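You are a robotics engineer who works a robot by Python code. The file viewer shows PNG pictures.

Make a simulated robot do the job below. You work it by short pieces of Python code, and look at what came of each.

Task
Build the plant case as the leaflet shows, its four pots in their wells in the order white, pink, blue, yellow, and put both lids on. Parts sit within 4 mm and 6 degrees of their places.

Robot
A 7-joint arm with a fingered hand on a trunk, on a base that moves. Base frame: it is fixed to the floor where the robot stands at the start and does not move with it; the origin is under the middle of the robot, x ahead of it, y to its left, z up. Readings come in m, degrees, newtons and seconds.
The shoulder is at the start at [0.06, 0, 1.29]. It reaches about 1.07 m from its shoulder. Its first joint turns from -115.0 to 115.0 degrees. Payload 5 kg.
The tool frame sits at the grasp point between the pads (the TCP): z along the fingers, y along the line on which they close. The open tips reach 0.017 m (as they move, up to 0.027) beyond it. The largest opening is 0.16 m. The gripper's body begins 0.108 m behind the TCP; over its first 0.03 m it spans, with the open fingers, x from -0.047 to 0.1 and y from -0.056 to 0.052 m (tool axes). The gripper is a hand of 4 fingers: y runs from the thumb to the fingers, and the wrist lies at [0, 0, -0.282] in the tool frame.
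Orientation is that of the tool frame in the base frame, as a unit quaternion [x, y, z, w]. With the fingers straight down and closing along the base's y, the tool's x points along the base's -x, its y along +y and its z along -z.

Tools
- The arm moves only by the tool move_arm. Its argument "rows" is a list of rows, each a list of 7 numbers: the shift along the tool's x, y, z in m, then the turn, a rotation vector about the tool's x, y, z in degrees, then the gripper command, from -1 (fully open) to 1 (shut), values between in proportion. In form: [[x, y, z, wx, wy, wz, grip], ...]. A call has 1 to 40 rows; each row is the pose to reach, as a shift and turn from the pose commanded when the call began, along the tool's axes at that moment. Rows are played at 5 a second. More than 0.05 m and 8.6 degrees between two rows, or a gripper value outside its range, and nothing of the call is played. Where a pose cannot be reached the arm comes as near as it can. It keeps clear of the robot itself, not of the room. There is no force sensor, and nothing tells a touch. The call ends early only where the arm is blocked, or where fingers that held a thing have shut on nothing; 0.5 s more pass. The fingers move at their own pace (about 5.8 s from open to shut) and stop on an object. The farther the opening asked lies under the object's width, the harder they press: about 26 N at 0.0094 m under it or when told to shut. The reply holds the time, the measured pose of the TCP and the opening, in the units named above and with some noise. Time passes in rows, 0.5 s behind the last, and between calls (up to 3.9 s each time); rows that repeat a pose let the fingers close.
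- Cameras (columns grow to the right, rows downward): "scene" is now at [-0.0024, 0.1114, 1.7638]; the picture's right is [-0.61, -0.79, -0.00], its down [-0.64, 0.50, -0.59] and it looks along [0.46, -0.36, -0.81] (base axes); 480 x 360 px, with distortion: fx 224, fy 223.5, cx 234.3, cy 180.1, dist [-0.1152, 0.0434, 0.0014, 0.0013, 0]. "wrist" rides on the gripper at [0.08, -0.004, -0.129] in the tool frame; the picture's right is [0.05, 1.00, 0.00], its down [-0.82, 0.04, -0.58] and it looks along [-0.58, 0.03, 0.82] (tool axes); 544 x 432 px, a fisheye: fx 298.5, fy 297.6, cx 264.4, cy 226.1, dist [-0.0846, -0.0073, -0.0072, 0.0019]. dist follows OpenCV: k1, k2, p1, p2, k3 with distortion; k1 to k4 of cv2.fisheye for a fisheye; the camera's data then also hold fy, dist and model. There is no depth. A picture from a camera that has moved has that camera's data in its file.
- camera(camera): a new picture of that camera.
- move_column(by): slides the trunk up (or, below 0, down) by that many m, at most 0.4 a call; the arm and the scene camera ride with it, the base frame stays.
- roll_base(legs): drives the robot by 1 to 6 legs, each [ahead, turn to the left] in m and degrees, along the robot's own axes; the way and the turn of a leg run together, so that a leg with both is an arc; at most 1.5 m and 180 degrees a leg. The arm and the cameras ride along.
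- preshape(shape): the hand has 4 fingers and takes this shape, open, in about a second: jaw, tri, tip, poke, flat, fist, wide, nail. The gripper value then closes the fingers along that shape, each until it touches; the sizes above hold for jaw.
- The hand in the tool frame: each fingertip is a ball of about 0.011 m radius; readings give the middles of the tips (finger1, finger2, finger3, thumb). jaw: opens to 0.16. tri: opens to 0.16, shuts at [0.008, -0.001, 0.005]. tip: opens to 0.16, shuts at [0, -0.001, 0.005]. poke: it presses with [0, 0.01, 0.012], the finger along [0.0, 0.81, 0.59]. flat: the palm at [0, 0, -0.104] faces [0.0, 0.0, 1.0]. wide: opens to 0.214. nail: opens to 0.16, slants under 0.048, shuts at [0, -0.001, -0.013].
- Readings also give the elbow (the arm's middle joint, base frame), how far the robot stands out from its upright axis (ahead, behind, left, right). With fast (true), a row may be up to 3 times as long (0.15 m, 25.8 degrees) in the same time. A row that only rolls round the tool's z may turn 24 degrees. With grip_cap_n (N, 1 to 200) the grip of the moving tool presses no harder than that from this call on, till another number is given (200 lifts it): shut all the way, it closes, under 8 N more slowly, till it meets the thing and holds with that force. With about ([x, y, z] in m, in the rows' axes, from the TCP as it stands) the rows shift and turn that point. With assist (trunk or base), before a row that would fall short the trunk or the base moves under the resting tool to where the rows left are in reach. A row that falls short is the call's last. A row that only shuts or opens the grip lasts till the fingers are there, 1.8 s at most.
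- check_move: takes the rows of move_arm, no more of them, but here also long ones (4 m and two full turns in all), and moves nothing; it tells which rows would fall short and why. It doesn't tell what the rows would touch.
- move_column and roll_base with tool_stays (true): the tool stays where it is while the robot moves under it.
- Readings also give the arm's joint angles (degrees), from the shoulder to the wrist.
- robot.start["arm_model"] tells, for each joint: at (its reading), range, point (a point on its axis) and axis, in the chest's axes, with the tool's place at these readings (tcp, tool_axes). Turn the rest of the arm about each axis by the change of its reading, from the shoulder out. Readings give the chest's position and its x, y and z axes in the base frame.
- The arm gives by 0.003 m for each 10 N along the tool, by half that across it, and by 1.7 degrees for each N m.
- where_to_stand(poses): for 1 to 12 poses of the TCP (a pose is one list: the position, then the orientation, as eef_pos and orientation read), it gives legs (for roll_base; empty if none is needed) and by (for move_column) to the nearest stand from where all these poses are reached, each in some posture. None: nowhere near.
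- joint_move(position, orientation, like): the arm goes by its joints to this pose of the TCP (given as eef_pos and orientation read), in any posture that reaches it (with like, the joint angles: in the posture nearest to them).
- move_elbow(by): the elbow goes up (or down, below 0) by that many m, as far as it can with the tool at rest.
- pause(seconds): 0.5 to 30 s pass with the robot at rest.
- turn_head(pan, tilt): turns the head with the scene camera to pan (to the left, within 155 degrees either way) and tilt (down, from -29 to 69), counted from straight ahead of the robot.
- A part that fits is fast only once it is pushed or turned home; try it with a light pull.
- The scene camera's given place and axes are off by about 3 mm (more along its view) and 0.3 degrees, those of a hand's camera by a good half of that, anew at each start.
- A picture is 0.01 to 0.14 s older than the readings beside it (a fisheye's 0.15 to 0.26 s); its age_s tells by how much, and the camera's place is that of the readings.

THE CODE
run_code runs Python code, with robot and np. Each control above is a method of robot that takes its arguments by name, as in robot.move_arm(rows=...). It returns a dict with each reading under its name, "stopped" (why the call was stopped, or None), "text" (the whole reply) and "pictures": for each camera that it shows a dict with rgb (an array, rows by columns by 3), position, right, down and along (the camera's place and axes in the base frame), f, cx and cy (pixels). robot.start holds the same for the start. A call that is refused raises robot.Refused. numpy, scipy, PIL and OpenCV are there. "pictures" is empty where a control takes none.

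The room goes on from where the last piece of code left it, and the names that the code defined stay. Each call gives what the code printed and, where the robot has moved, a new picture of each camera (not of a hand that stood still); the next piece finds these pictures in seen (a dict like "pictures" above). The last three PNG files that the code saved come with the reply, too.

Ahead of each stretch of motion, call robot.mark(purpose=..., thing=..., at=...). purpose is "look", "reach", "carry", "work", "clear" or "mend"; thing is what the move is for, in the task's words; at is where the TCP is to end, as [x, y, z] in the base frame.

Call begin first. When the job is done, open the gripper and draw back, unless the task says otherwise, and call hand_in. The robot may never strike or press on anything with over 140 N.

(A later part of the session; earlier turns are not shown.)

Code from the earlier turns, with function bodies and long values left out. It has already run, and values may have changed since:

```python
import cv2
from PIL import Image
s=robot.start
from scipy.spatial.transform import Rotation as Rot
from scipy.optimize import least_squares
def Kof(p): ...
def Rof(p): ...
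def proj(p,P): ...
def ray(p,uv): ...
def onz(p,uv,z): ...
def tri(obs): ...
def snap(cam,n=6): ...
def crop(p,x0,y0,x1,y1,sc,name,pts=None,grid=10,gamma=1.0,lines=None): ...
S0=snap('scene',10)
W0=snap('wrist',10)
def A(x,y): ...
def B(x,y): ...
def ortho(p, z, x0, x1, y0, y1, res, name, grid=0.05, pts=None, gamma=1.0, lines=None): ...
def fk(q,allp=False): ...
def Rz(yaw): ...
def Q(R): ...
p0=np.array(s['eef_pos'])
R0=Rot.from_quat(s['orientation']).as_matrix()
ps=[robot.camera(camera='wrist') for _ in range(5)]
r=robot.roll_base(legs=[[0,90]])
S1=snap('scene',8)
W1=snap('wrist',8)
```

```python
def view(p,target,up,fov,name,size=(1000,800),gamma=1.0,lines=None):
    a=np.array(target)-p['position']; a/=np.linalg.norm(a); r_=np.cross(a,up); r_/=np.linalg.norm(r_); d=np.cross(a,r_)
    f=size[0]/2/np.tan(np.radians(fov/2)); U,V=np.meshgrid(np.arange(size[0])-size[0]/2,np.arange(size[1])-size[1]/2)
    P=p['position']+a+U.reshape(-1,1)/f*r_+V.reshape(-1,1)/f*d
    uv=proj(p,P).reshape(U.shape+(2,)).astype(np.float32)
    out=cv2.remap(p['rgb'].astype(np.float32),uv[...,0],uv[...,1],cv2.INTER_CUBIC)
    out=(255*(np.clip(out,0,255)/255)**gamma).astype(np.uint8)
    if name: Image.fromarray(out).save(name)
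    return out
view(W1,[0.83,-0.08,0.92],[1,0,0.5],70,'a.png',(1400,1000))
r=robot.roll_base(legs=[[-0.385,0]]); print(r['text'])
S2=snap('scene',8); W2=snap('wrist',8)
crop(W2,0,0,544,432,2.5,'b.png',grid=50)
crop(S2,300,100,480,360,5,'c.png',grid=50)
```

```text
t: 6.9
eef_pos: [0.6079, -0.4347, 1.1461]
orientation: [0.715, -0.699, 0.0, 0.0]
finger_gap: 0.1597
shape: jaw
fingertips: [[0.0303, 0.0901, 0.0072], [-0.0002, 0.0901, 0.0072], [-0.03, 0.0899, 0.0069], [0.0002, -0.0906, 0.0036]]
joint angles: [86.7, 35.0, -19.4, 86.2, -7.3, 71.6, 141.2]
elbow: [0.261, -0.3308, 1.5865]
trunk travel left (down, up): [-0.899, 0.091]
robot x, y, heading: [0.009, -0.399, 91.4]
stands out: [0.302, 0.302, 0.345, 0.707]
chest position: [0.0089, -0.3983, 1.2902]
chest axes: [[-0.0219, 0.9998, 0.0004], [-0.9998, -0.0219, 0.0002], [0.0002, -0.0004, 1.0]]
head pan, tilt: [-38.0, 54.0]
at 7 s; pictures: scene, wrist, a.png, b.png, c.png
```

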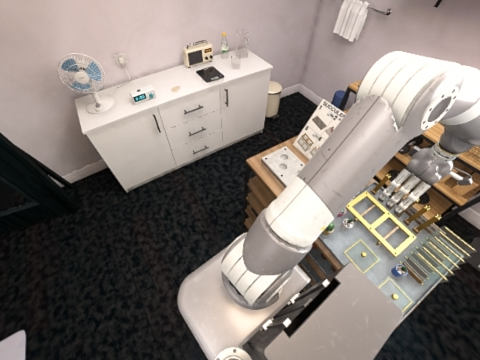

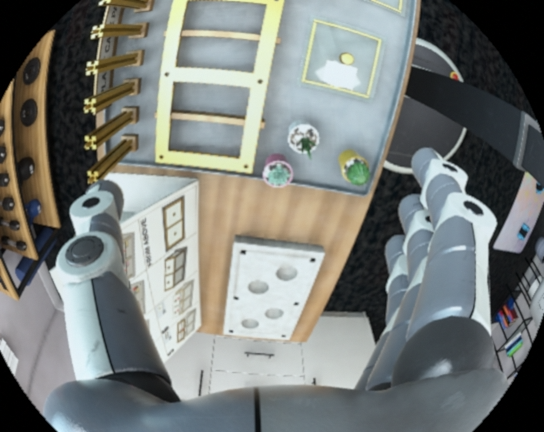

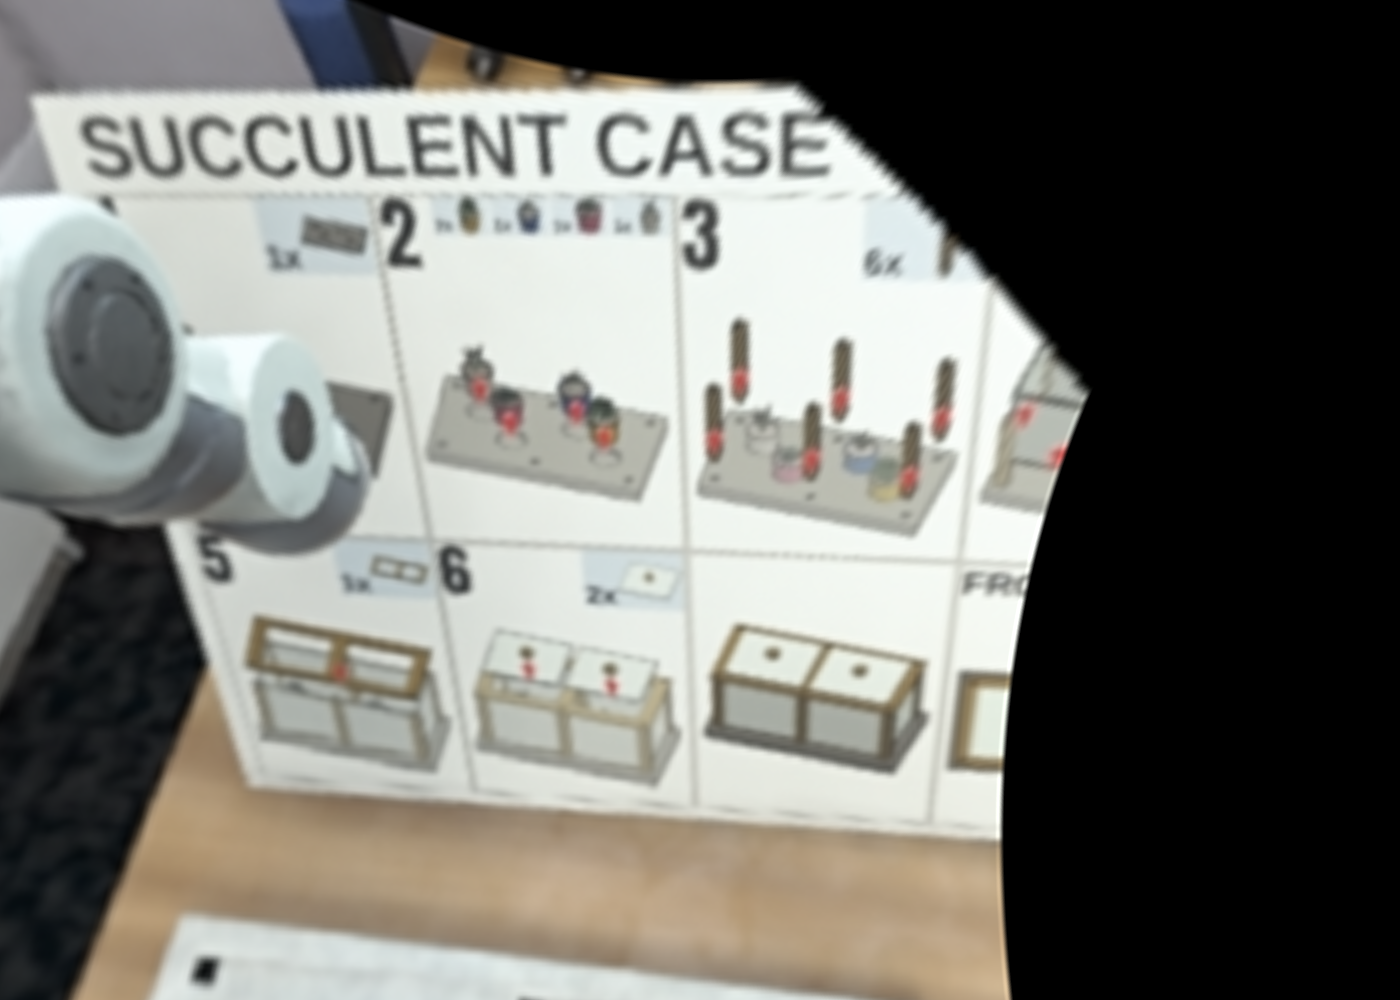

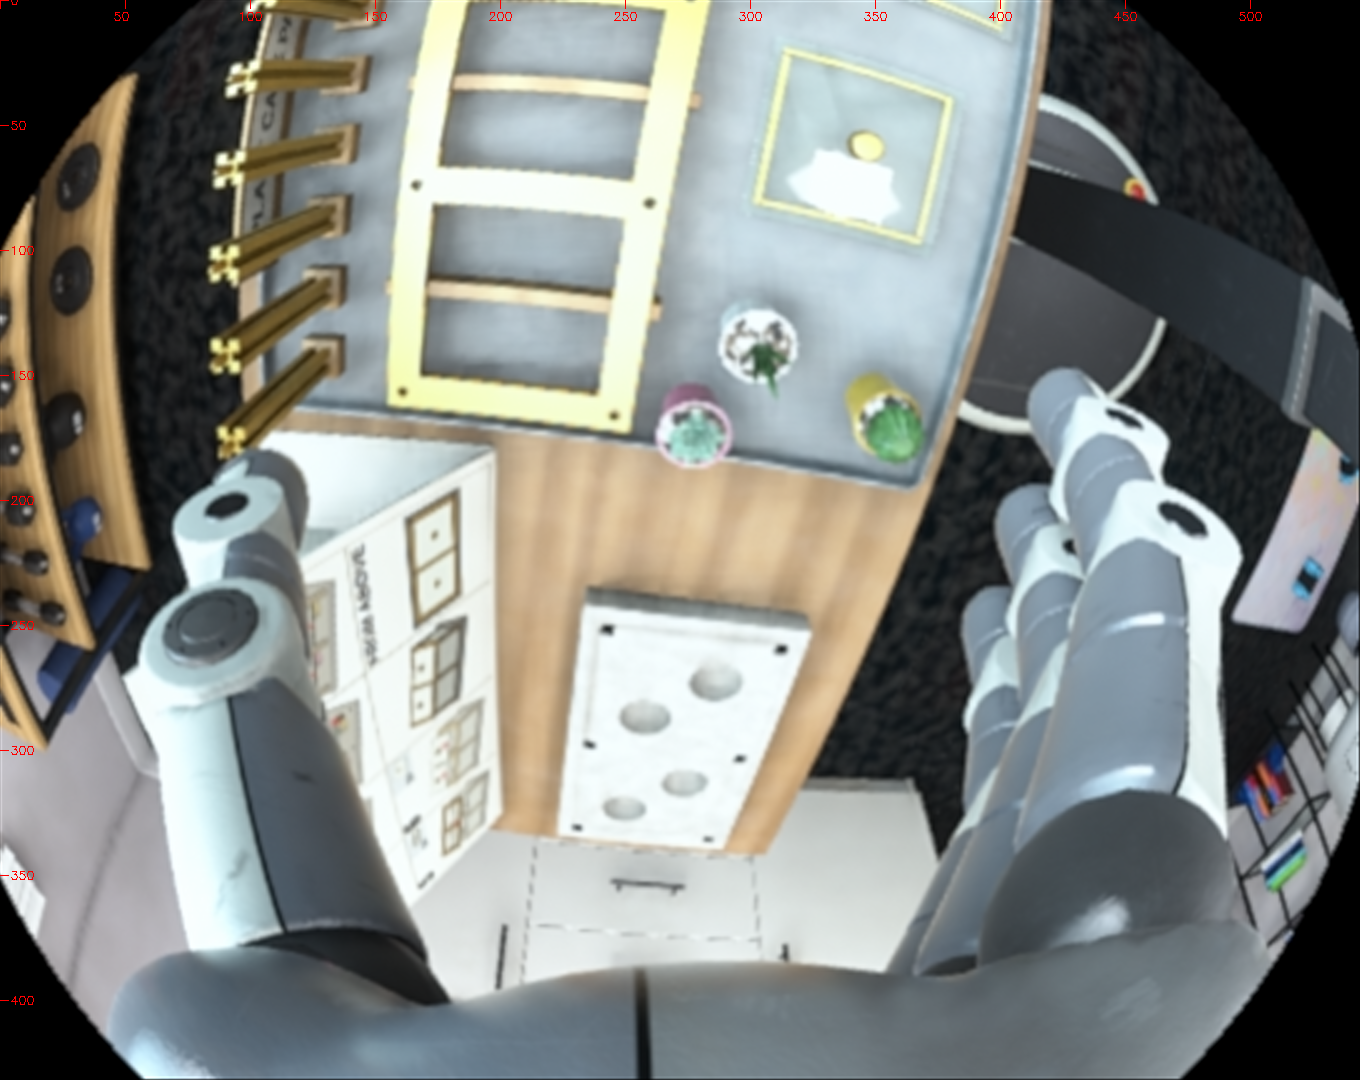

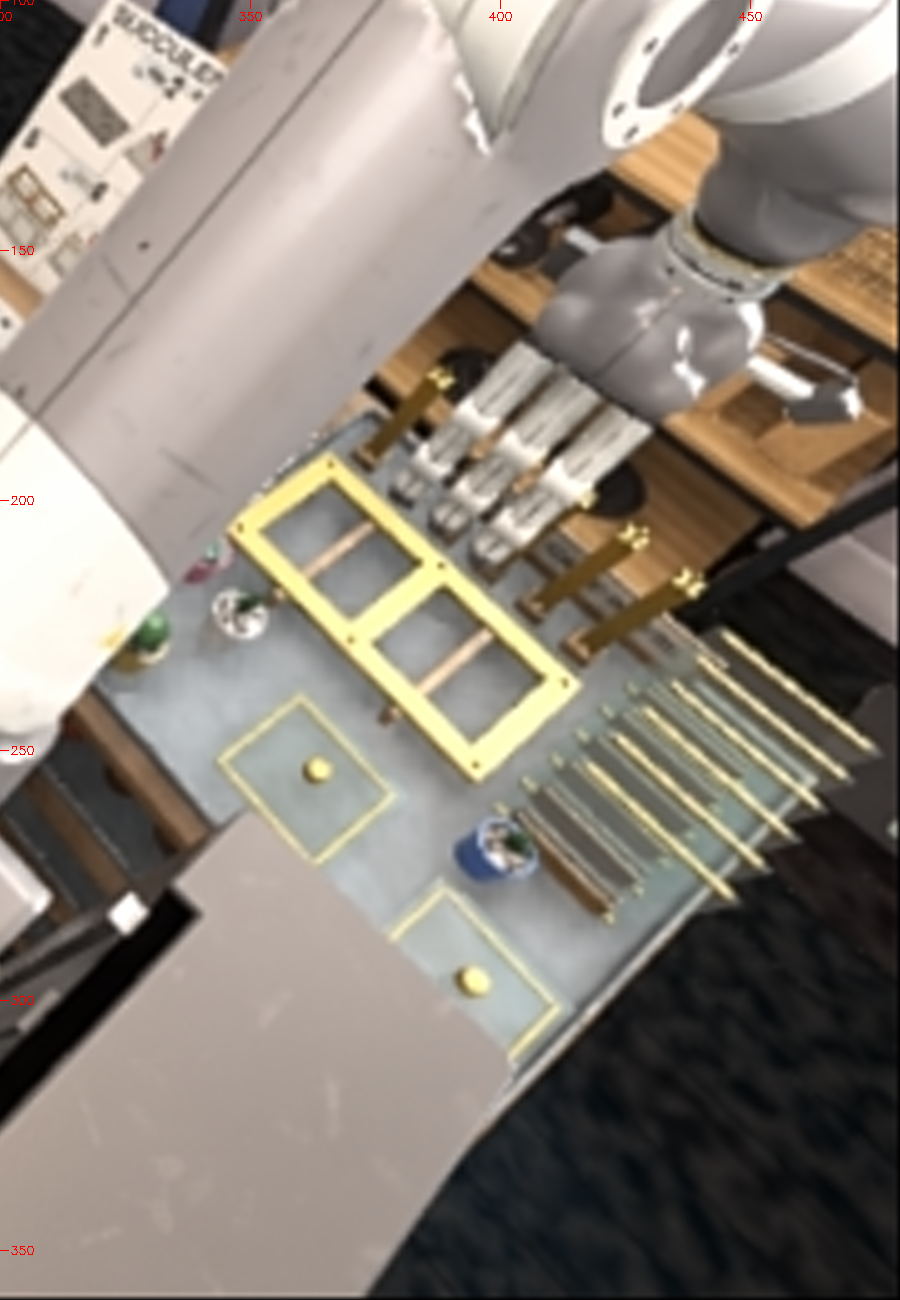

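```python
print(onz(W2,[(306,341),(375,187),(411,66)],0.812), onz(W1,[(338,231),(367,137),(396,5)],0.812))
r=robot.roll_base(legs=[[0,-90],[0.052,0]],tool_stays=True); print(r['text'])
r=robot.turn_head(pan=-8,tilt=56); print(r['text'])
S3=snap('scene',8); W3=snap('wrist',8)
crop(S3,80,80,400,280,4.4,'a.png',grid=20)
```

```text
[[ 0.439   0.2098  0.812 ]
 [ 0.3925 -0.2937  0.812 ]
 [ 0.3691 -0.5374  0.812 ]] [[ 0.4373  0.2108  0.812 ]
 [ 0.4233  0.0125  0.812 ]
 [ 0.3992 -0.2526  0.812 ]]
t: 21.3
eef_pos: [0.6063, -0.4347, 1.1477]
orientation: [0.714, -0.7, 0.002, 0.001]
finger_gap: 0.1597
shape: jaw
fingertips: [[0.0308, 0.0897, 0.0056], [0.0001, 0.0902, 0.0051], [-0.0303, 0.0898, 0.0057], [0.0002, -0.0906, 0.0036]]
joint angles: [15.9, 18.6, 12.3, 110.9, -21.2, 59.6, 162.8]
elbow: [0.2751, -0.4289, 1.6468]
trunk travel left (down, up): [-0.9, 0.09]
robot x, y, heading: [0.0622, -0.3986, 1.3]
stands out: [0.654, 0.302, 0.345, 0.345]
chest position: [0.0597, -0.3985, 1.2901]
chest axes: [[0.9998, 0.0191, 0.0004], [-0.0191, 0.9998, -0.0001], [-0.0004, 0.0001, 1.0]]
head pan, tilt: [-38.0, 54.0]
t: 22.6
eef_pos: [0.6068, -0.4346, 1.1474]
orientation: [0.715, -0.699, 0.001, 0.001]
finger_gap: 0.1597
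shape: jaw
fingertips: [[0.0308, 0.0897, 0.0056], [0.0001, 0.0902, 0.0051], [-0.0303, 0.0898, 0.0057], [0.0002, -0.0906, 0.0036]]
joint angles: [15.9, 18.6, 12.3, 110.8, -21.2, 59.7, 162.8]
elbow: [0.2751, -0.4289, 1.6468]
trunk travel left (down, up): [-0.9, 0.09]
robot x, y, heading: [0.062, -0.3986, 1.3]
stands out: [0.655, 0.302, 0.345, 0.345]
chest position: [0.0601, -0.3985, 1.2901]
chest axes: [[0.9998, 0.0191, -0.0001], [-0.0191, 0.9998, 0.0], [0.0001, 0.0, 1.0]]
head pan, tilt: [-7.9, 56.0]
at 23 s; pictures: scene, wrist, a.png
```

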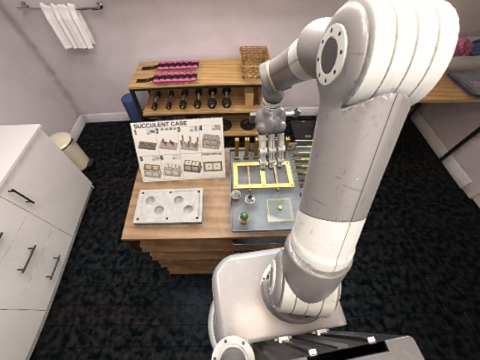

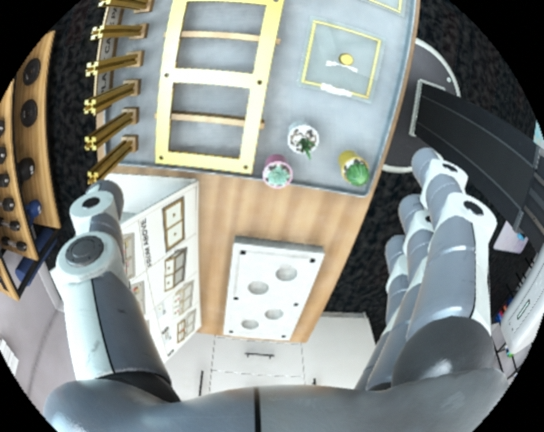

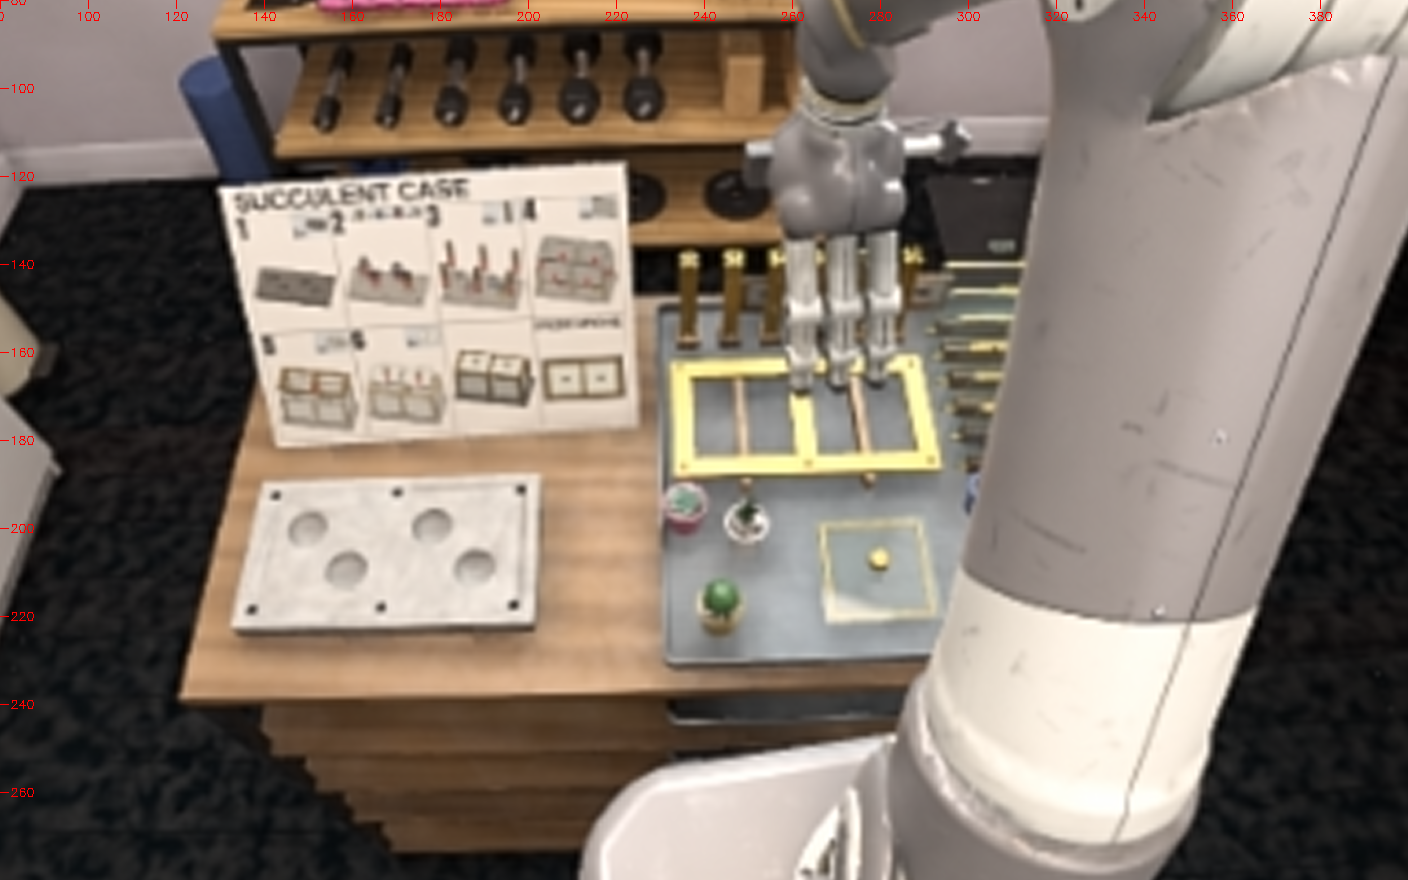

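```python
def gray(p): return p['rgb'].astype(np.float32).mean(2)
def blob(p,uv,r=4,dark=True):
    g=gray(p); uv=np.array(uv,float)
    for it in range(4):
        x,y=np.round(uv).astype(int)
        if x-r<0 or y-r<0 or x+r>=g.shape[1] or y+r>=g.shape[0]: return None
        w=g[y-r:y+r+1,x-r:x+r+1]; 
        if not dark: w=-w
        bg=np.percentile(w,70); d=bg-w; d=np.clip(d-0.3*d.max(),0,None)
        Y,X=np.mgrid[y-r:y+r+1,x-r:x+r+1]; d=d*(np.hypot(X-uv[0],Y-uv[1])<=r)
        if d.sum()<=0: return None
        uv=np.array([(d*X).sum(),(d*Y).sum()])/d.sum()
    return uv
PICS={'S0':S0,'W0':W0,'S1':S1,'W1':W1,'S2':S2,'W2':W2,'S3':S3,'W3':W3}
OBS=[]
def add(pic,names,uvs,r=4,refine=True):
    for n,uv in zip(names,uvs):
        b=blob(PICS[pic],uv,r) if refine else np.array(uv,float)
        if b is not None: OBS.append((pic,n,b))
H=['hFL','hFM','hFR','hNL','hNM','hNR']
add('S0',H,[A(289,692),A(444,613),A(590,540),A(353,826),A(515,739),A(669,657)],2)
add('W1',H,np.array([(565,479),(589,281),(625,69),(765,505),(814,317),(859,115)])/2.5,5)
add('W2',H,np.array([(577,827),(589,744),(608,629),(708,838),(740,758),(781,650)])/2.5,3)
add('S3',H,np.array([(275,495),(397,492),(521,489),(252,610),(381,607),(513,605)])/4.4+80,2)
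add('W2',['fFL','fFM','fNL','fNM'],np.array([(403,391),(416,185),(614,415),(650,202)])/2.5,3)
add('S2',['fFL','fFM','fFR','fNL','fNM','fNR'],np.array([(331,464),(441,565),(565,683),(240,527),(351,639),(476,765)])/5+[300,100],refine=False)
add('S3',['fFL','fFR','fNL','fNM','fNR'],np.array([(679,368),(911,363),(683,467),(808,463),(931,460)])/4.4+80,refine=False)
MOUNT={'S':np.zeros(6),'W':np.zeros(6)}
def corr(p,m,e=None):
    R=Rof(p); pos=p['position']+R@m[:3]; R=R@Rot.from_rotvec(m[3:]).as_matrix()
    if e is not None: pos=pos+e[:3]; R=Rot.from_rotvec(e[3:]).as_matrix()@R
    q=dict(p); q['position']=pos; q['right'],q['down'],q['along']=R.T; return q
PE={}; PTS={}
def BA(verbose=True):
    pics=sorted({o[0] for o in OBS}); names=sorted({o[1] for o in OBS})
    names=[n for n in names if sum(o[1]==n for o in OBS)>1]
    X0=[PTS[n] if n in PTS else tri([(PICS[o[0]],o[2]) for o in OBS if o[1]==n])[0] for n in names]
    x0=np.r_[MOUNT['S'],MOUNT['W'],np.zeros(6*len(pics)),np.ravel(X0)]
    by={k:[(names.index(o[1]),o[2]) for o in OBS if o[0]==k and o[1] in names] for k in pics}
    def f(x):
        m={'S':x[:6],'W':x[6:12]}; E=x[12:12+6*len(pics)].reshape(-1,6); X=x[12+6*len(pics):].reshape(-1,3); res=[]
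        for i,k in enumerate(pics):
            if not by[k]: continue
            q=corr(PICS[k],m[k[0]],E[i]); res.append(((proj(q,X[[a for a,_ in by[k]]])-np.array([b for _,b in by[k]]))/0.3).ravel())
        res+= [x[:3]/[.003,.003,.005],x[3:6]/np.radians(.3),x[6:9]/[.0018,.0018,.003],x[9:12]/np.radians(.18),(E[:,:3]/0.0005).ravel(),(E[:,3:]/np.radians(.08)).ravel()]
        return np.concatenate(res)
    o=least_squares(f,x0,x_scale=1e-3); x=o.x
    MOUNT['S'],MOUNT['W']=x[:6],x[6:12]
    for i,k in enumerate(pics): PE[k]=x[12+6*i:18+6*i]
    for i,n in enumerate(names): PTS[n]=x[12+6*len(pics):].reshape(-1,3)[i]
    if verbose:
        print('cost',2*o.cost,'dof',len(o.fun)-len(x))
        for k in 'SW': print(k,MOUNT[k][:3]*1000,np.degrees(MOUNT[k][3:]))
        for k in pics: print(k,np.round(PE[k][:3]*1000,2),np.round(np.degrees(PE[k][3:]),2))
        for n in names: print(n,PTS[n])
def C(k): return corr(PICS[k],MOUNT[k[0]],PE.get(k))
BA()
print(W3['position'],W2['position'])
```

```text
cost 13.623751144797449 dof 42
S [ 0.8388  2.1014 -3.5928] [-0.3802  0.1603  0.1722]
W [-0.327   0.5677  0.778 ] [ 0.0148 -0.062   0.0863]
S0 [-0.02  0.12 -0.02] [0.06 0.01 0.03]
S2 [-0.06 -0.02 -0.02] [-0.01  0.03 -0.01]
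S3 [ 0.05 -0.16  0.04] [-0.06 -0.03 -0.04]
W1 [-0.14 -0.14  0.06] [-0.03  0.03 -0.05]
W2 [ 0.16  0.19 -0.05] [ 0.02 -0.03  0.03]
fFL [ 0.7668 -0.3413  0.8534]
fFM [ 0.7546 -0.4772  0.8531]
fFR [ 0.7441 -0.615   0.8489]
fNL [ 0.6307 -0.3287  0.8531]
fNM [ 0.6181 -0.4649  0.8534]
fNR [ 0.608  -0.6024  0.8498]
hFL [0.654  0.121  0.8447]
hFM [ 0.6418 -0.0142  0.8447]
hFR [ 0.6293 -0.1497  0.844 ]
hNL [0.5184 0.1329 0.8439]
hNM [ 0.5062 -0.002   0.8433]
hNR [ 0.4938 -0.1376  0.8433]
[ 0.616  -0.5142  1.2767] [ 0.6148 -0.5163  1.2748]
at 23 s; pictures: none, as the robot has not moved
```

```python
crop(W3,250,110,380,200,10,'a.png')
ortho(C('W1'),0.844,0.46,0.69,-0.19,0.17,0.00027,'b.png',grid=0.02,gamma=1.5)
crop(W0,215,295,375,365,9,'c.png')
```

```text
at 23 s; pictures: a.png, b.png, c.png
```

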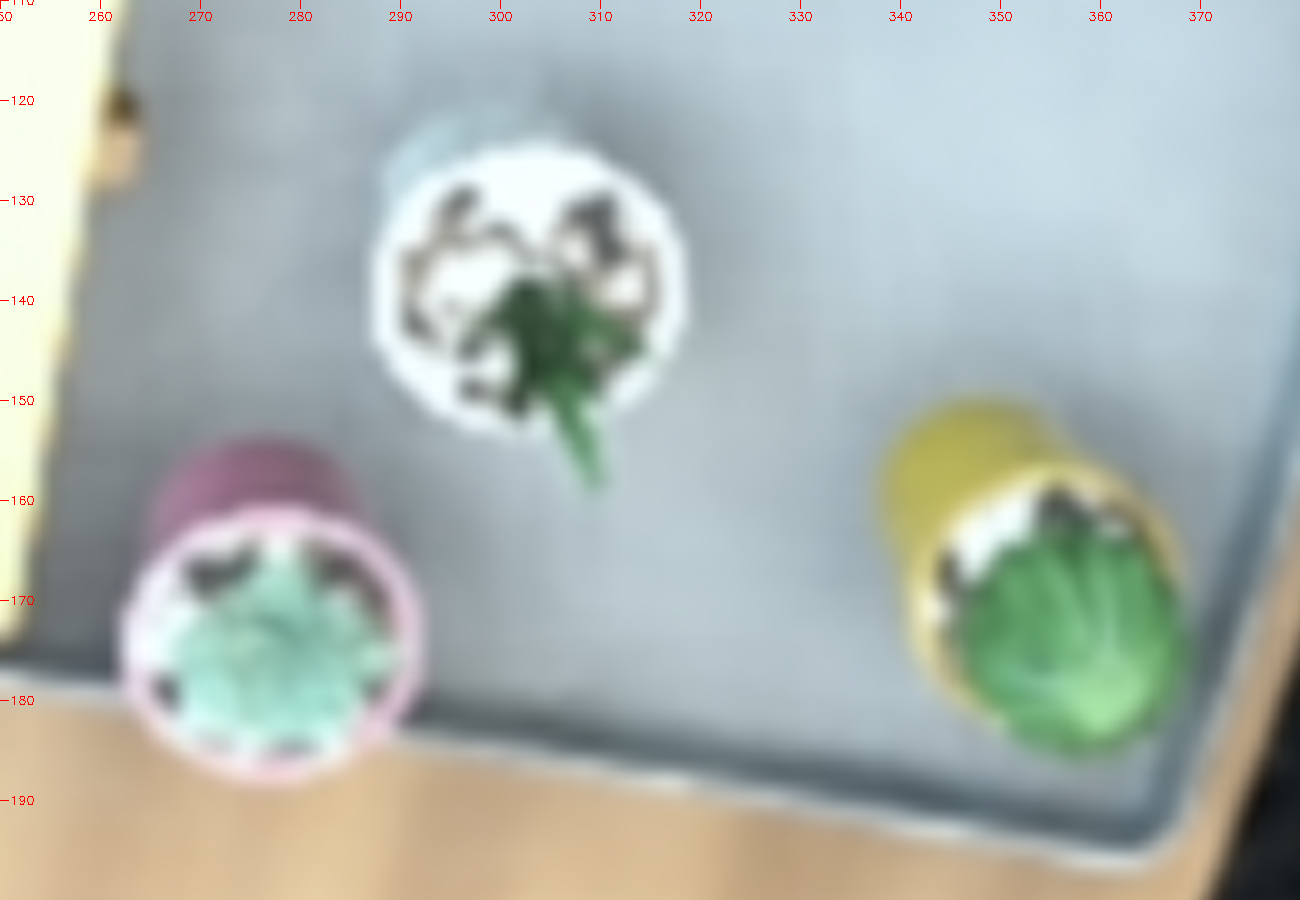

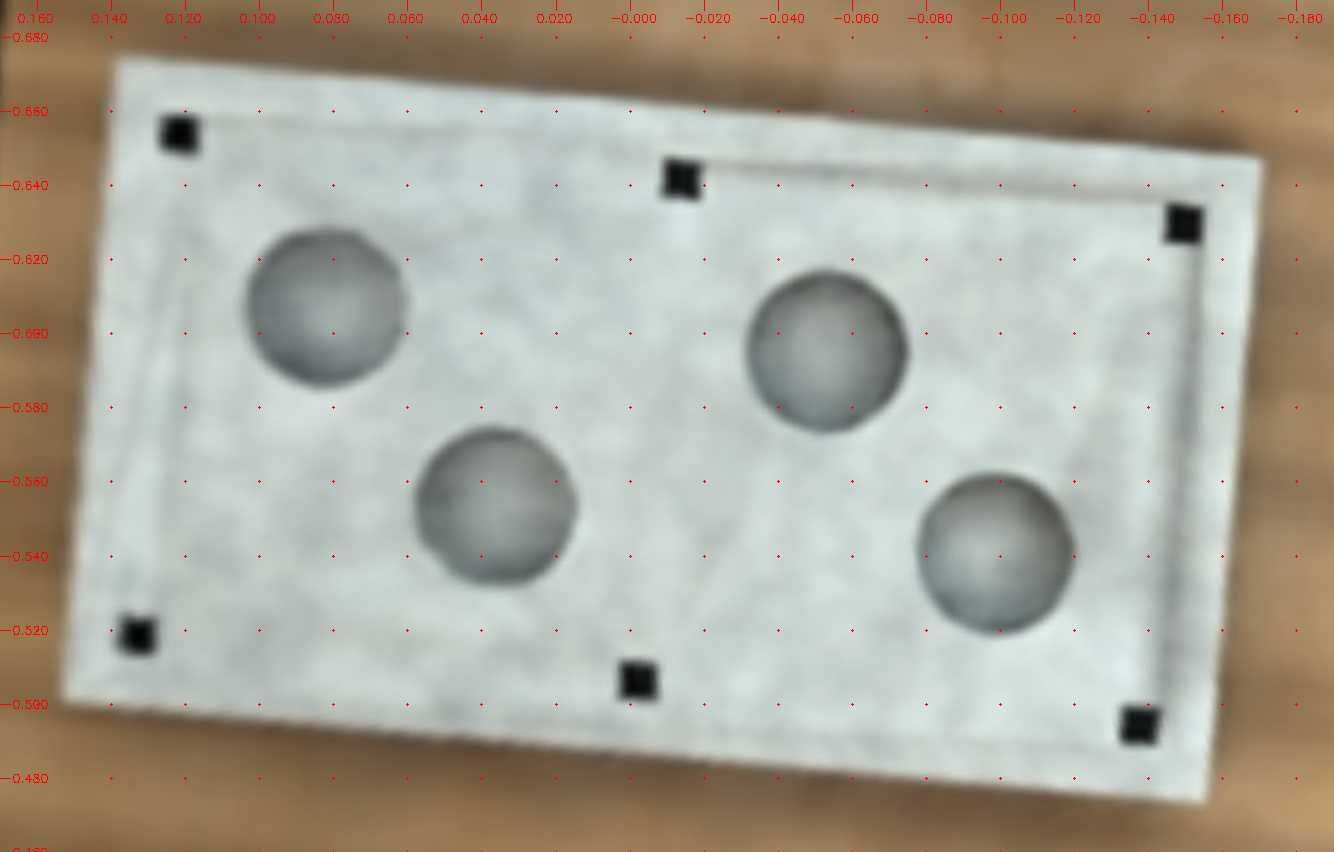

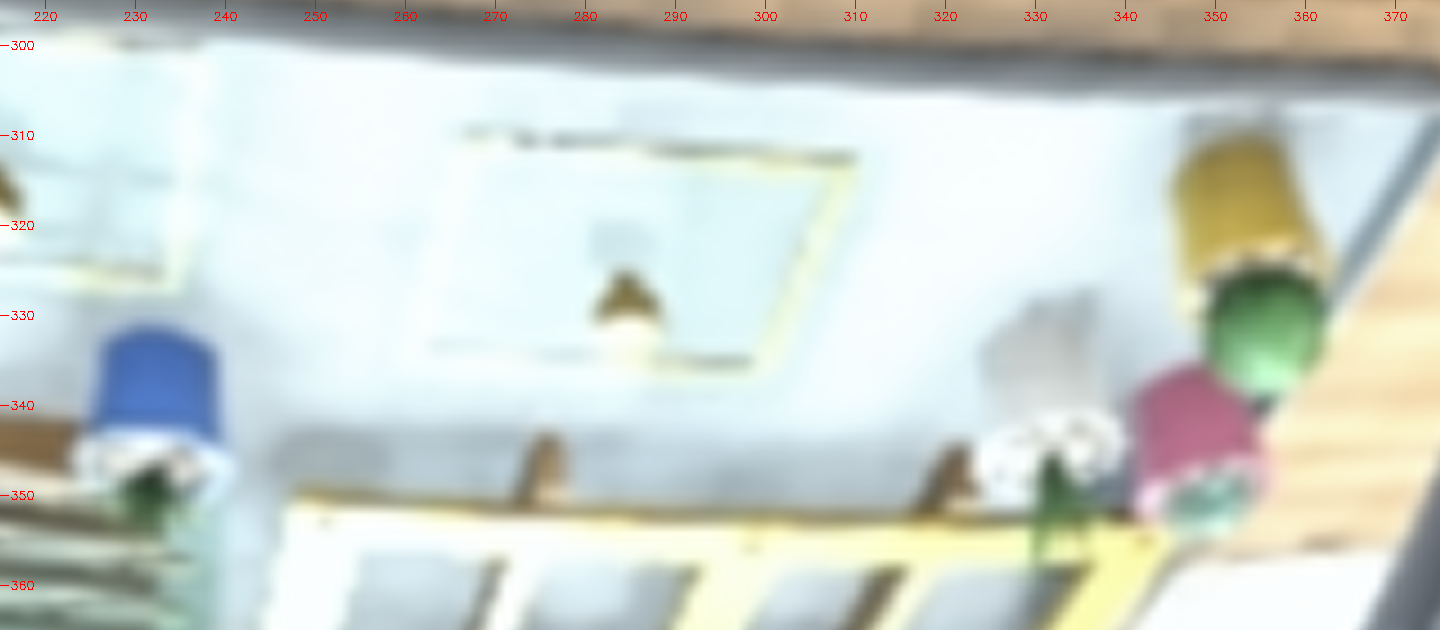

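```python
w=tri([(C('W3'),(303,138.8)),(C('W0'),(331.5,345)),(C('S0'),(243.7,165.3)),(C('S3'),(80+747/4.4,80+521/4.4))]);print(w)
pk=tri([(C('W3'),(277.3,174.5)),(C('W0'),(348.3,349.3)),(C('S0'),(230.5,167)),(C('S3'),(80+685/4.4,80+501/4.4))]);print(pk)
ye=tri([(C('W3'),(354.5,170)),(C('W0'),(354.5,327)),(C('S0'),(248.7,180))]);print(ye)
bl=tri([(C('S2'),(300+506/5,100+848/5)),(C('W0'),(232,346.5)),(C('S0'),(278.3,142))]);print(bl)
POT={'white':w[0],'pink':pk[0],'yellow':ye[0],'blue':bl[0]}
def circ(c,r,n=16,R=np.eye(3)):
    a=np.linspace(0,2*np.pi,n+1); P=np.array(c)+np.c_[r*np.cos(a),r*np.sin(a),0*a]@R.T; return [(P[i],P[i+1]) for i in range(n)]
L=[]
for c in POT.values(): L+=circ([c[0],c[1],0.866],0.022)+circ([c[0],c[1],0.826],0.0175)
crop(C('W3'),250,110,380,200,10,'a.png',lines=L)
crop(C('W0'),215,295,375,365,9,'c.png',lines=L)
print('table corner',tri([(C('W2'),(306,341.5)),(C('W1'),(338,231)),(C('S0'),A(323,975)),(C('S3'),(80+181/4.4,80+697/4.4))]))
print('leaflet',tri([(C('W2'),(200.5,326.5)),(C('W1'),(182,191)),(C('S0'),A(243,645)),(C('S3'),(80+277/4.4,80+446/4.4))]))
print('leaflet top',tri([(C('W1'),(42,281)),(C('S0'),A(53,317)),(C('S3'),(80+220/4.4,80+187/4.4))]),tri([(C('S0'),A(554,108)),(C('S3'),(80+626/4.4,80+162/4.4))]))
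print('leaf',tri([(C('W3'),(310,159)),(C('S0'),(243.3,157.5))]))
```

```text
(array([ 0.5504, -0.3851,  0.8602]), [array([ 0.3, -1.6]), array([ 0.9, -0.3]), array([-0.2, -0.4]), array([-0.1,  0.2])])
(array([ 0.5833, -0.3243,  0.8598]), [array([-0.1, -2.4]), array([ 1.5, -0.1]), array([-0. , -0.4]), array([-0. ,  0.1])])
(array([ 0.4618, -0.3439,  0.8617]), [array([ 0.5, -1.4]), array([ 1.2, -0.7]), array([-0.2, -0.6])])
(array([ 0.5608, -0.654 ,  0.8584]), [array([ 0.3, -0.3]), array([ 0.6, -0.9]), array([ 0.3, -0.3])])
table corner (array([0.4414, 0.2069, 0.8177]), [array([0.2, 0.4]), array([-0.5, -0.2]), array([-0.1,  0.3]), array([ 0.3, -0.1])])
leaflet (array([0.7334, 0.1336, 0.8277]), [array([ 1.1, -0.8]), array([ 0. , -0.1]), array([-0.4, -0.4]), array([-0.1, -0.2])])
leaflet top (array([0.8821, 0.125 , 1.087 ]), [array([-1. ,  0.1]), array([0.1, 0.1]), array([-0.1,  0.3])]) (array([ 0.8613, -0.2974,  1.0839]), [array([-0.2, -0.3]), array([0.1, 0.4])])
leaf (array([ 0.5479, -0.3774,  0.9263]), [array([ 0.6, -0.4]), array([-0.2, -0. ])])
at 23 s; pictures: a.png, c.png
```

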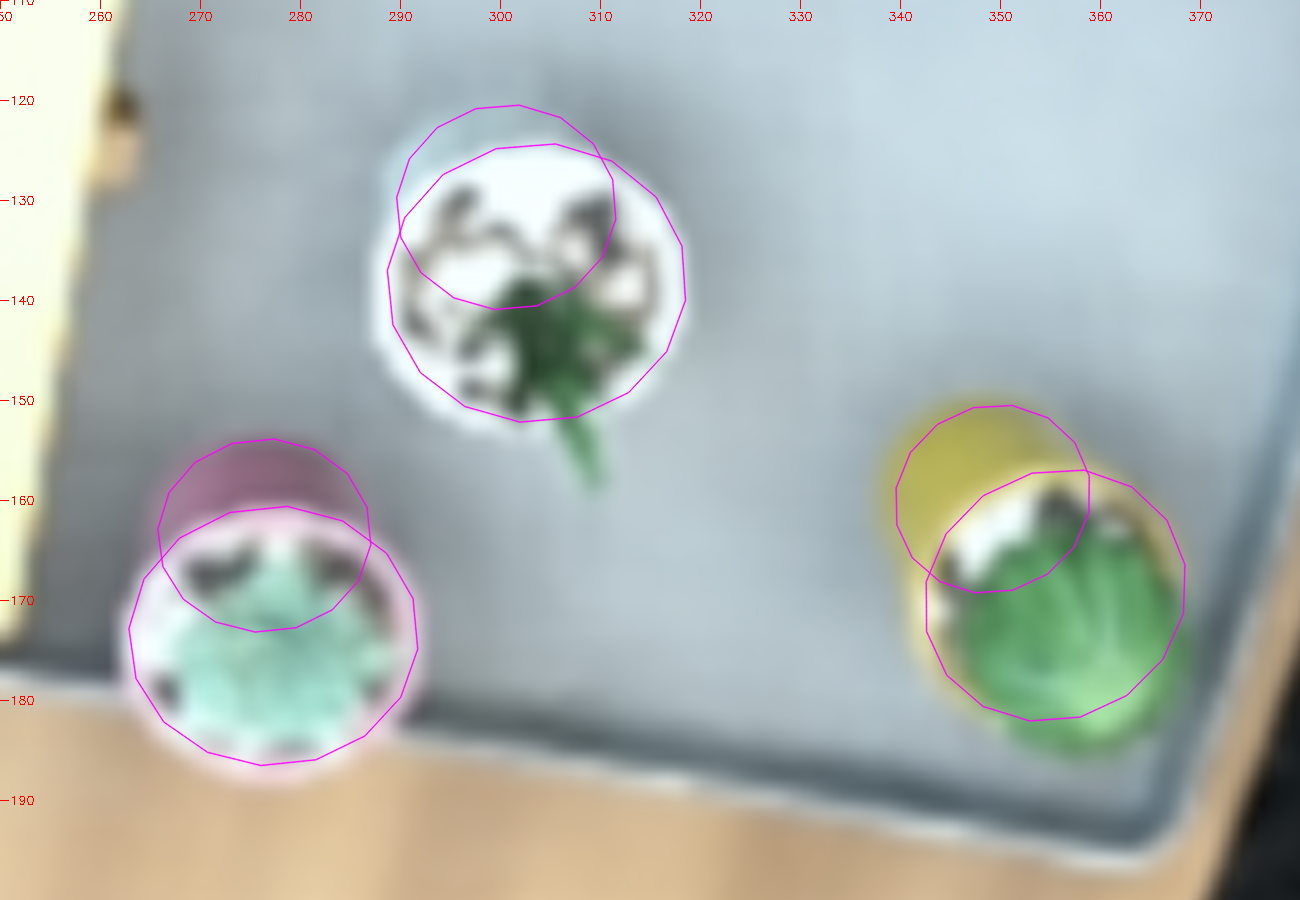

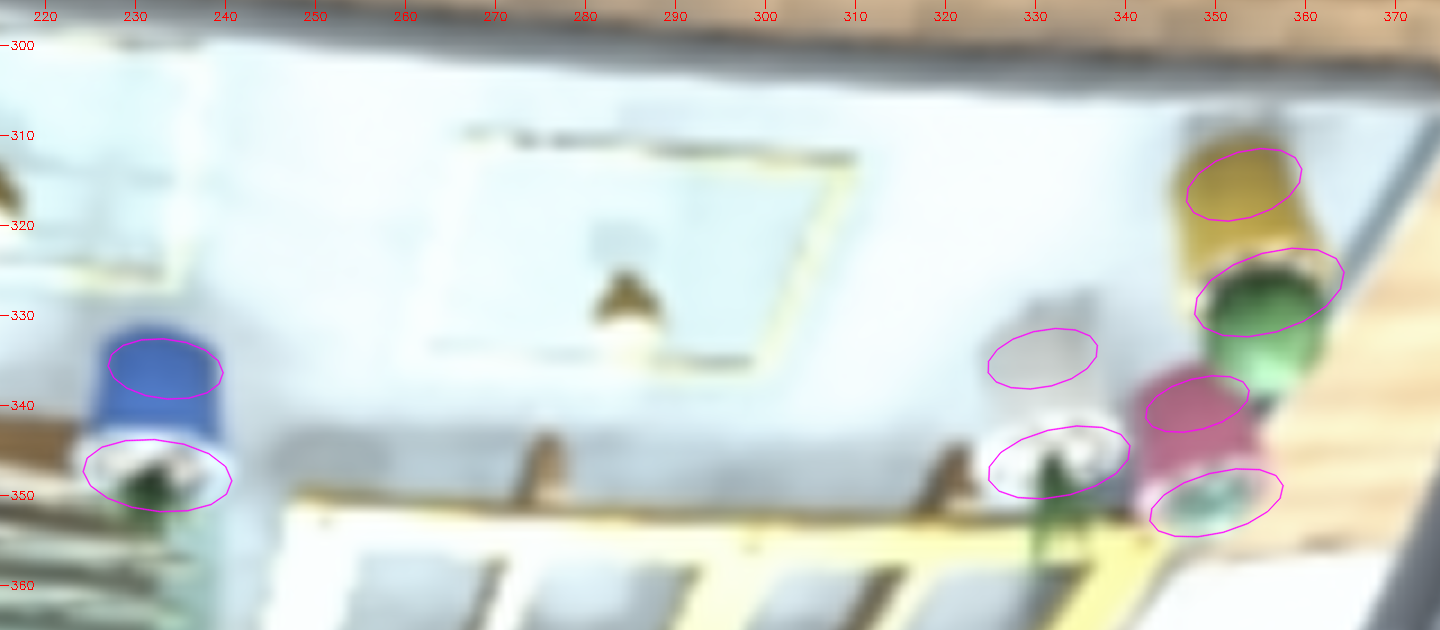

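```python
from scipy.spatial.transform import Slerp
# nominal camera in the tool frame, from the readings so far
def Rq(q): return Rot.from_quat(q).as_matrix()
_rd=[([-0.0489,-0.5977,1.146],[0,1,0,0.001],W0),([0.6011,-0.0352,1.1458],[0.715,-0.699,0.001,0.001],W1),([0.6079,-0.4347,1.1461],[0.715,-0.699,0,0],W2),([0.6068,-0.4346,1.1474],[0.715,-0.699,0.001,0.001],W3)]
for p_,q_,w_ in _rd: print(Rq(q_).T@(w_['position']-p_), np.degrees(Rot.from_matrix(Rq(q_).T@Rof(w_)).as_rotvec()))
print(r['orientation'],r['eef_pos'])
ST={'p':np.array([0.6066,-0.4346,1.1475]),'R':Rq([0.7145,-0.6995,0.0015,0.001]),'g':-1.0}
LOG=[]
def G(op): return float(np.clip(1-op/0.08,-1,1))
def mkrows(poses):
    return [list(ST['R'].T@(p-ST['p']))+list(np.degrees(Rot.from_matrix(ST['R'].T@R).as_rotvec()))+[g] for p,R,g in poses]
def plan(wps,v=0.045,w=8.0,blend=0.04,vend=0.008,vstart=0.012,acc=0.012):
    # wps: list of (p,R or None,grip or None); corners rounded; turn spread between the given orientations
    P=[ST['p']]+[np.array(x[0],float) for x in wps]; n=len(P)
    seg=[np.linalg.norm(P[i+1]-P[i]) for i in range(n-1)]
    u=np.linspace(0,n-1,400*(n-1)+1); X=np.array([np.interp(u,range(n),np.array(P)[:,k]) for k in range(3)]).T
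    for i in range(1,n-1):
        b=blend[i-1] if isinstance(blend,(list,tuple)) else blend
        if b<=0 or min(seg[i-1],seg[i])<1e-6: continue
        a=min(b/seg[i-1],0.5); c=min(b/seg[i],0.5); m=(u>=i-a)&(u<=i+c); t=((u[m]-(i-a))/(a+c))[:,None]
        X[m]=(1-t)**2*(P[i]+a*(P[i-1]-P[i]))+2*t*(1-t)*P[i]+t**2*(P[i]+c*(P[i+1]-P[i]))
    S=np.r_[0,np.cumsum(np.linalg.norm(np.diff(X,axis=0),axis=1))]+u*1e-6
    ks=[0]+[i+1 for i,x in enumerate(wps) if x[1] is not None]; Rs=[ST['R']]+[x[1] for x in wps if x[1] is not None]
    if ks[-1]!=n-1: ks.append(n-1); Rs.append(Rs[-1])
    sl=Slerp([S[400*k] for k in ks],Rot.from_matrix(Rs)); RR=sl(S)
    da=np.degrees((RR[:-1].inv()*RR[1:]).magnitude()); cost=np.r_[0,np.cumsum(np.maximum(np.diff(S),da*v/w))]
    Lc=cost[-1]; sp=np.minimum(v,np.minimum(np.sqrt(vstart**2+2*acc*cost),np.sqrt(vend**2+2*acc*(Lc-cost))))
    T=np.r_[0,np.cumsum(np.diff(cost)/((sp[1:]+sp[:-1])/2))]; N=max(1,int(np.ceil(T[-1])))
    out=[]; gs=[]; g=ST['g']
    for x in wps:
        if len(x)>2 and x[2] is not None: g=x[2]
        gs.append(g)
    for t in np.linspace(0,T[-1],N+1)[1:]:
        uu=np.interp(t,T,u); out.append((np.array([np.interp(uu,u,X[:,k]) for k in range(3)]),sl(min(np.interp(uu,u,S),S[-1])).as_matrix(),gs[min(int(uu-1e-9),n-2)]))
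    return out
def yaw(R): return np.degrees(np.arctan2(R[1,0],R[0,0]))
def play(poses,quiet=False,**kw):
    global last
    while poses:
        part,poses=poses[:40],poses[40:]
        r=robot.move_arm(rows=[[float(a) for a in x] for x in mkrows(part)],**kw); last=r
        ST['p'],ST['R'],ST['g']=part[-1][0].copy(),part[-1][1].copy(),part[-1][2]
        LOG.append((ST['p'].copy(),ST['R'].copy(),{k:v for k,v in r.items() if k!='pictures'},{k:v for k,v in r['pictures'].get('wrist',{}).items() if k!='rgb'}))
        e=np.array(r['eef_pos'])-ST['p']; er=np.degrees(Rot.from_matrix(Rq(r['orientation'])@ST['R'].T).as_rotvec())
        if not quiet: print('t',r['t'],'pos',r['eef_pos'],'err mm',np.round(e*1000,1),'deg',np.round(er,2),'gap',r['finger_gap'],'q',r['joint angles'])
        if r['stopped'] or np.linalg.norm(e)>0.01:
            print('STOPPED',r['text']); raise RuntimeError('stopped')
    return r
def go(wps,cap=None,check=True,**kw):
    ps=plan(wps,**kw)
    if check:
        t=robot.check_move(rows=[[float(a) for a in x] for x in mkrows(ps[:40])])['text']
        if not t.startswith('every row'): print(t); raise RuntimeError('not in reach')
    return play(ps,**({'grip_cap_n':cap} if cap else {}))
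def grip(g,n=1,cap=None):
    r=play([(ST['p'],ST['R'],g)]*n,**({'grip_cap_n':cap} if cap else {})); print('tips',r['fingertips']); return r
def shot(name,n=6):
    PICS[name]=snap('wrist' if name[0]=='W' else 'scene',n); PICS[name]['cmd']=(ST['p'].copy(),ST['R'].copy()); PICS[name]['meas']=(np.array(last['eef_pos']),Rq(last['orientation'])); PICS[name]['tips']=last['fingertips']; return C(name)
robot.mark(purpose='reach',thing='white pot',at=[0.5512,-0.3845,0.86])
go([([0.5512,-0.3845,1.0],None,G(0.068)),([0.5512,-0.3845,0.94],Rz(25))])
c=shot('W4')
L=[]
for c_ in POT.values(): L+=circ([c_[0],c_[1],0.863],0.023)+circ([c_[0],c_[1],0.822],0.0185)
crop(c,120,0,420,300,4,'a.png',lines=L); print(last['fingertips'])
```

```text
[ 0.0792 -0.0055 -0.1293] [-28.0097 -26.6459  84.0327]
[ 0.0808 -0.0039 -0.1282] [-28.2041 -26.7873  84.0722]
[ 0.0817 -0.0051 -0.1287] [-28.1797 -26.6706  84.0555]
[ 0.0802 -0.0074 -0.1291] [-28.0489 -26.7318  84.05  ]
[0.715, -0.699, 0.001, 0.001] [0.6068, -0.4346, 1.1474]
t 26.5 pos [0.5524, -0.3841, 0.9393] err mm [ 1.2  0.4 -0.7] deg [0.11 0.02 0.07] gap 0.0678 q [21.3, 39.5, 24.3, 123.8, -46.2, 28.0, 93.3]
[[0.0296, 0.0443, 0.0053], [0.0001, 0.0441, 0.0059], [-0.0298, 0.044, 0.0058], [0.0, -0.0458, 0.0048]]
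at 26 s; pictures: scene, wrist, a.png
```

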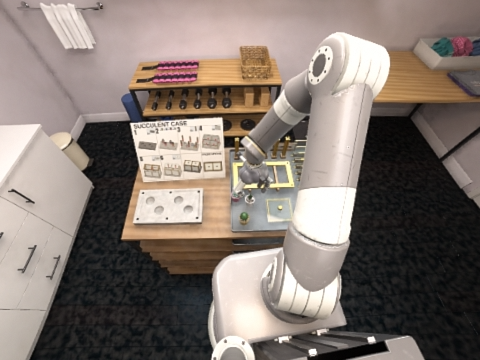

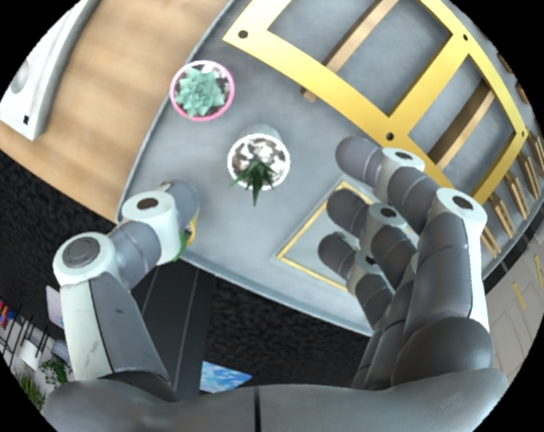

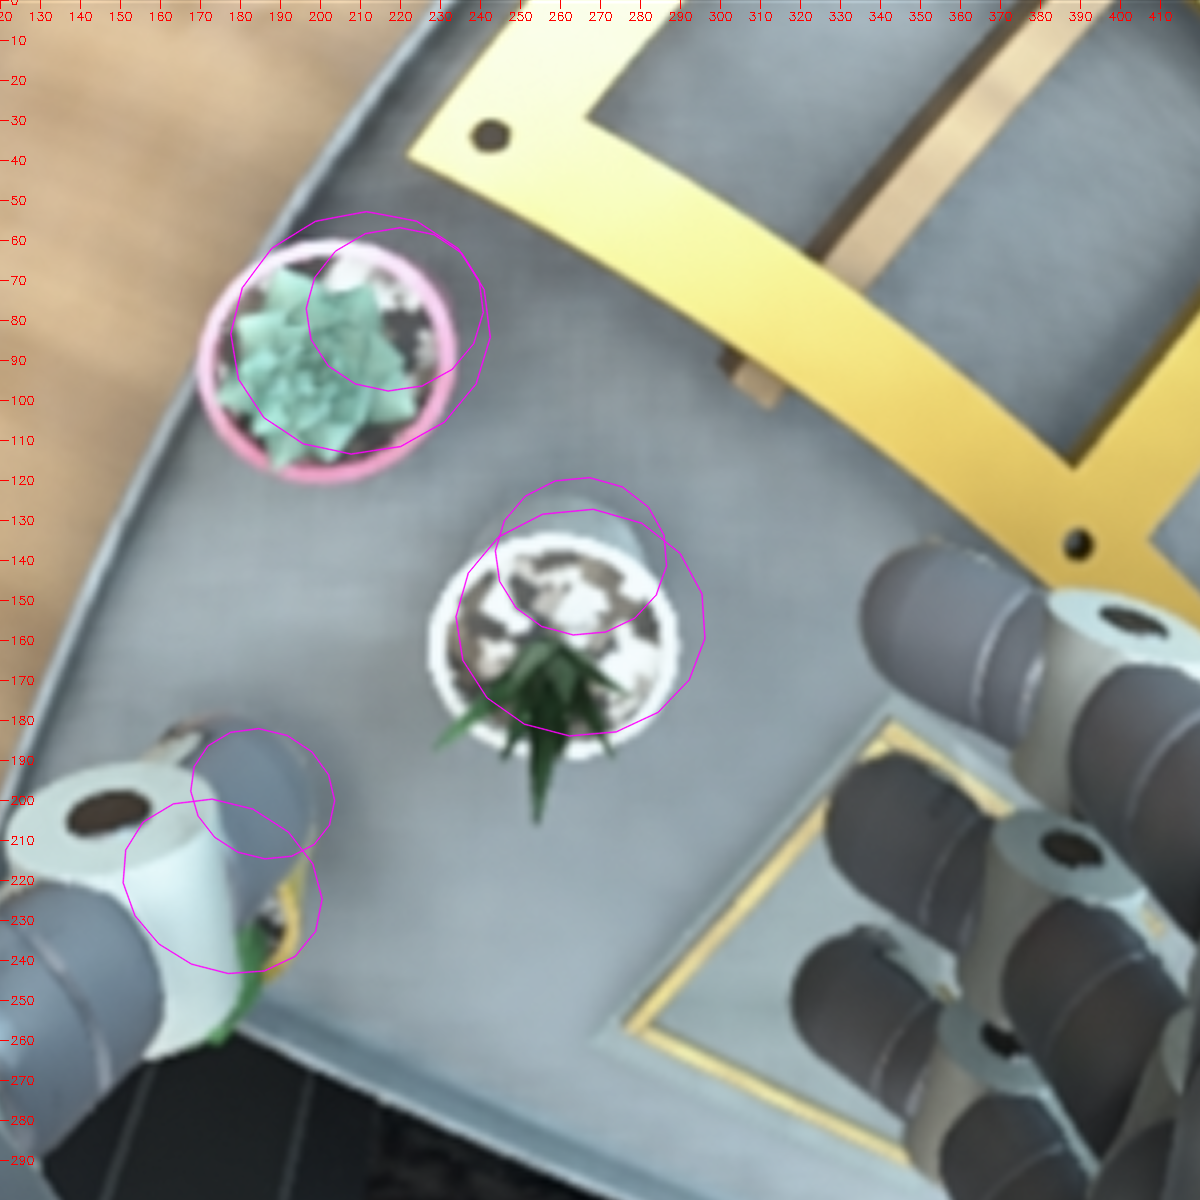

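```python
w=PICS['W4']; print(w['meas'][1].T@(w['position']-w['meas'][0]), w['cmd'][1].T@(w['position']-w['cmd'][0]), np.degrees(Rot.from_matrix(w['meas'][1].T@Rof(w)).as_rotvec()))
print(LOG[-1][3]['position'],w['position'],seen['wrist']['position'])
print(np.abs(seen['wrist']['rgb']-w['rgb']).mean())
add('W4',['fNL','fNM','fFM','hNR'],[(242.7,34),(389.5,136.3),(465,37),(26,119)],7)
add('W3',H,proj(C('W3'),[PTS[h] for h in H]),3)
add('W3',['fFL','fFM','fNL','fNM'],proj(C('W3'),[PTS[h] for h in ['fFL','fFM','fNL','fNM']]),3)
print([(o[1],np.round(o[2]-proj(C(o[0]),PTS[o[1]])[0],1)) for o in OBS if o[0] in('W3','W4')])
add('W4',['white','pink'],[(258.3,161.5),(201.8,90.3)],refine=False)
add('W3',['white','pink'],[(303,138.8),(277.3,174.5)],refine=False)
add('W0',['white','pink'],[(331.5,345),(348.3,349.3)],refine=False)
add('S0',['white','pink'],[(243.7,165.3),(230.5,167)],refine=False)
BA()
```

```text
[ 0.0799 -0.0038 -0.1281] [ 0.0811 -0.0035 -0.1274] [-28.0267 -26.7482  84.0708]
Traceback (most recent call last):
  File "code14", line 3, in <module>
    print(LOG[-1][3]['position'],w['position'],seen['wrist']['position'])
          ~~~~~~~~~~^^^^^^^^^^^^
KeyError: 'position'
at 26 s; pictures: none, as the robot has not moved
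```

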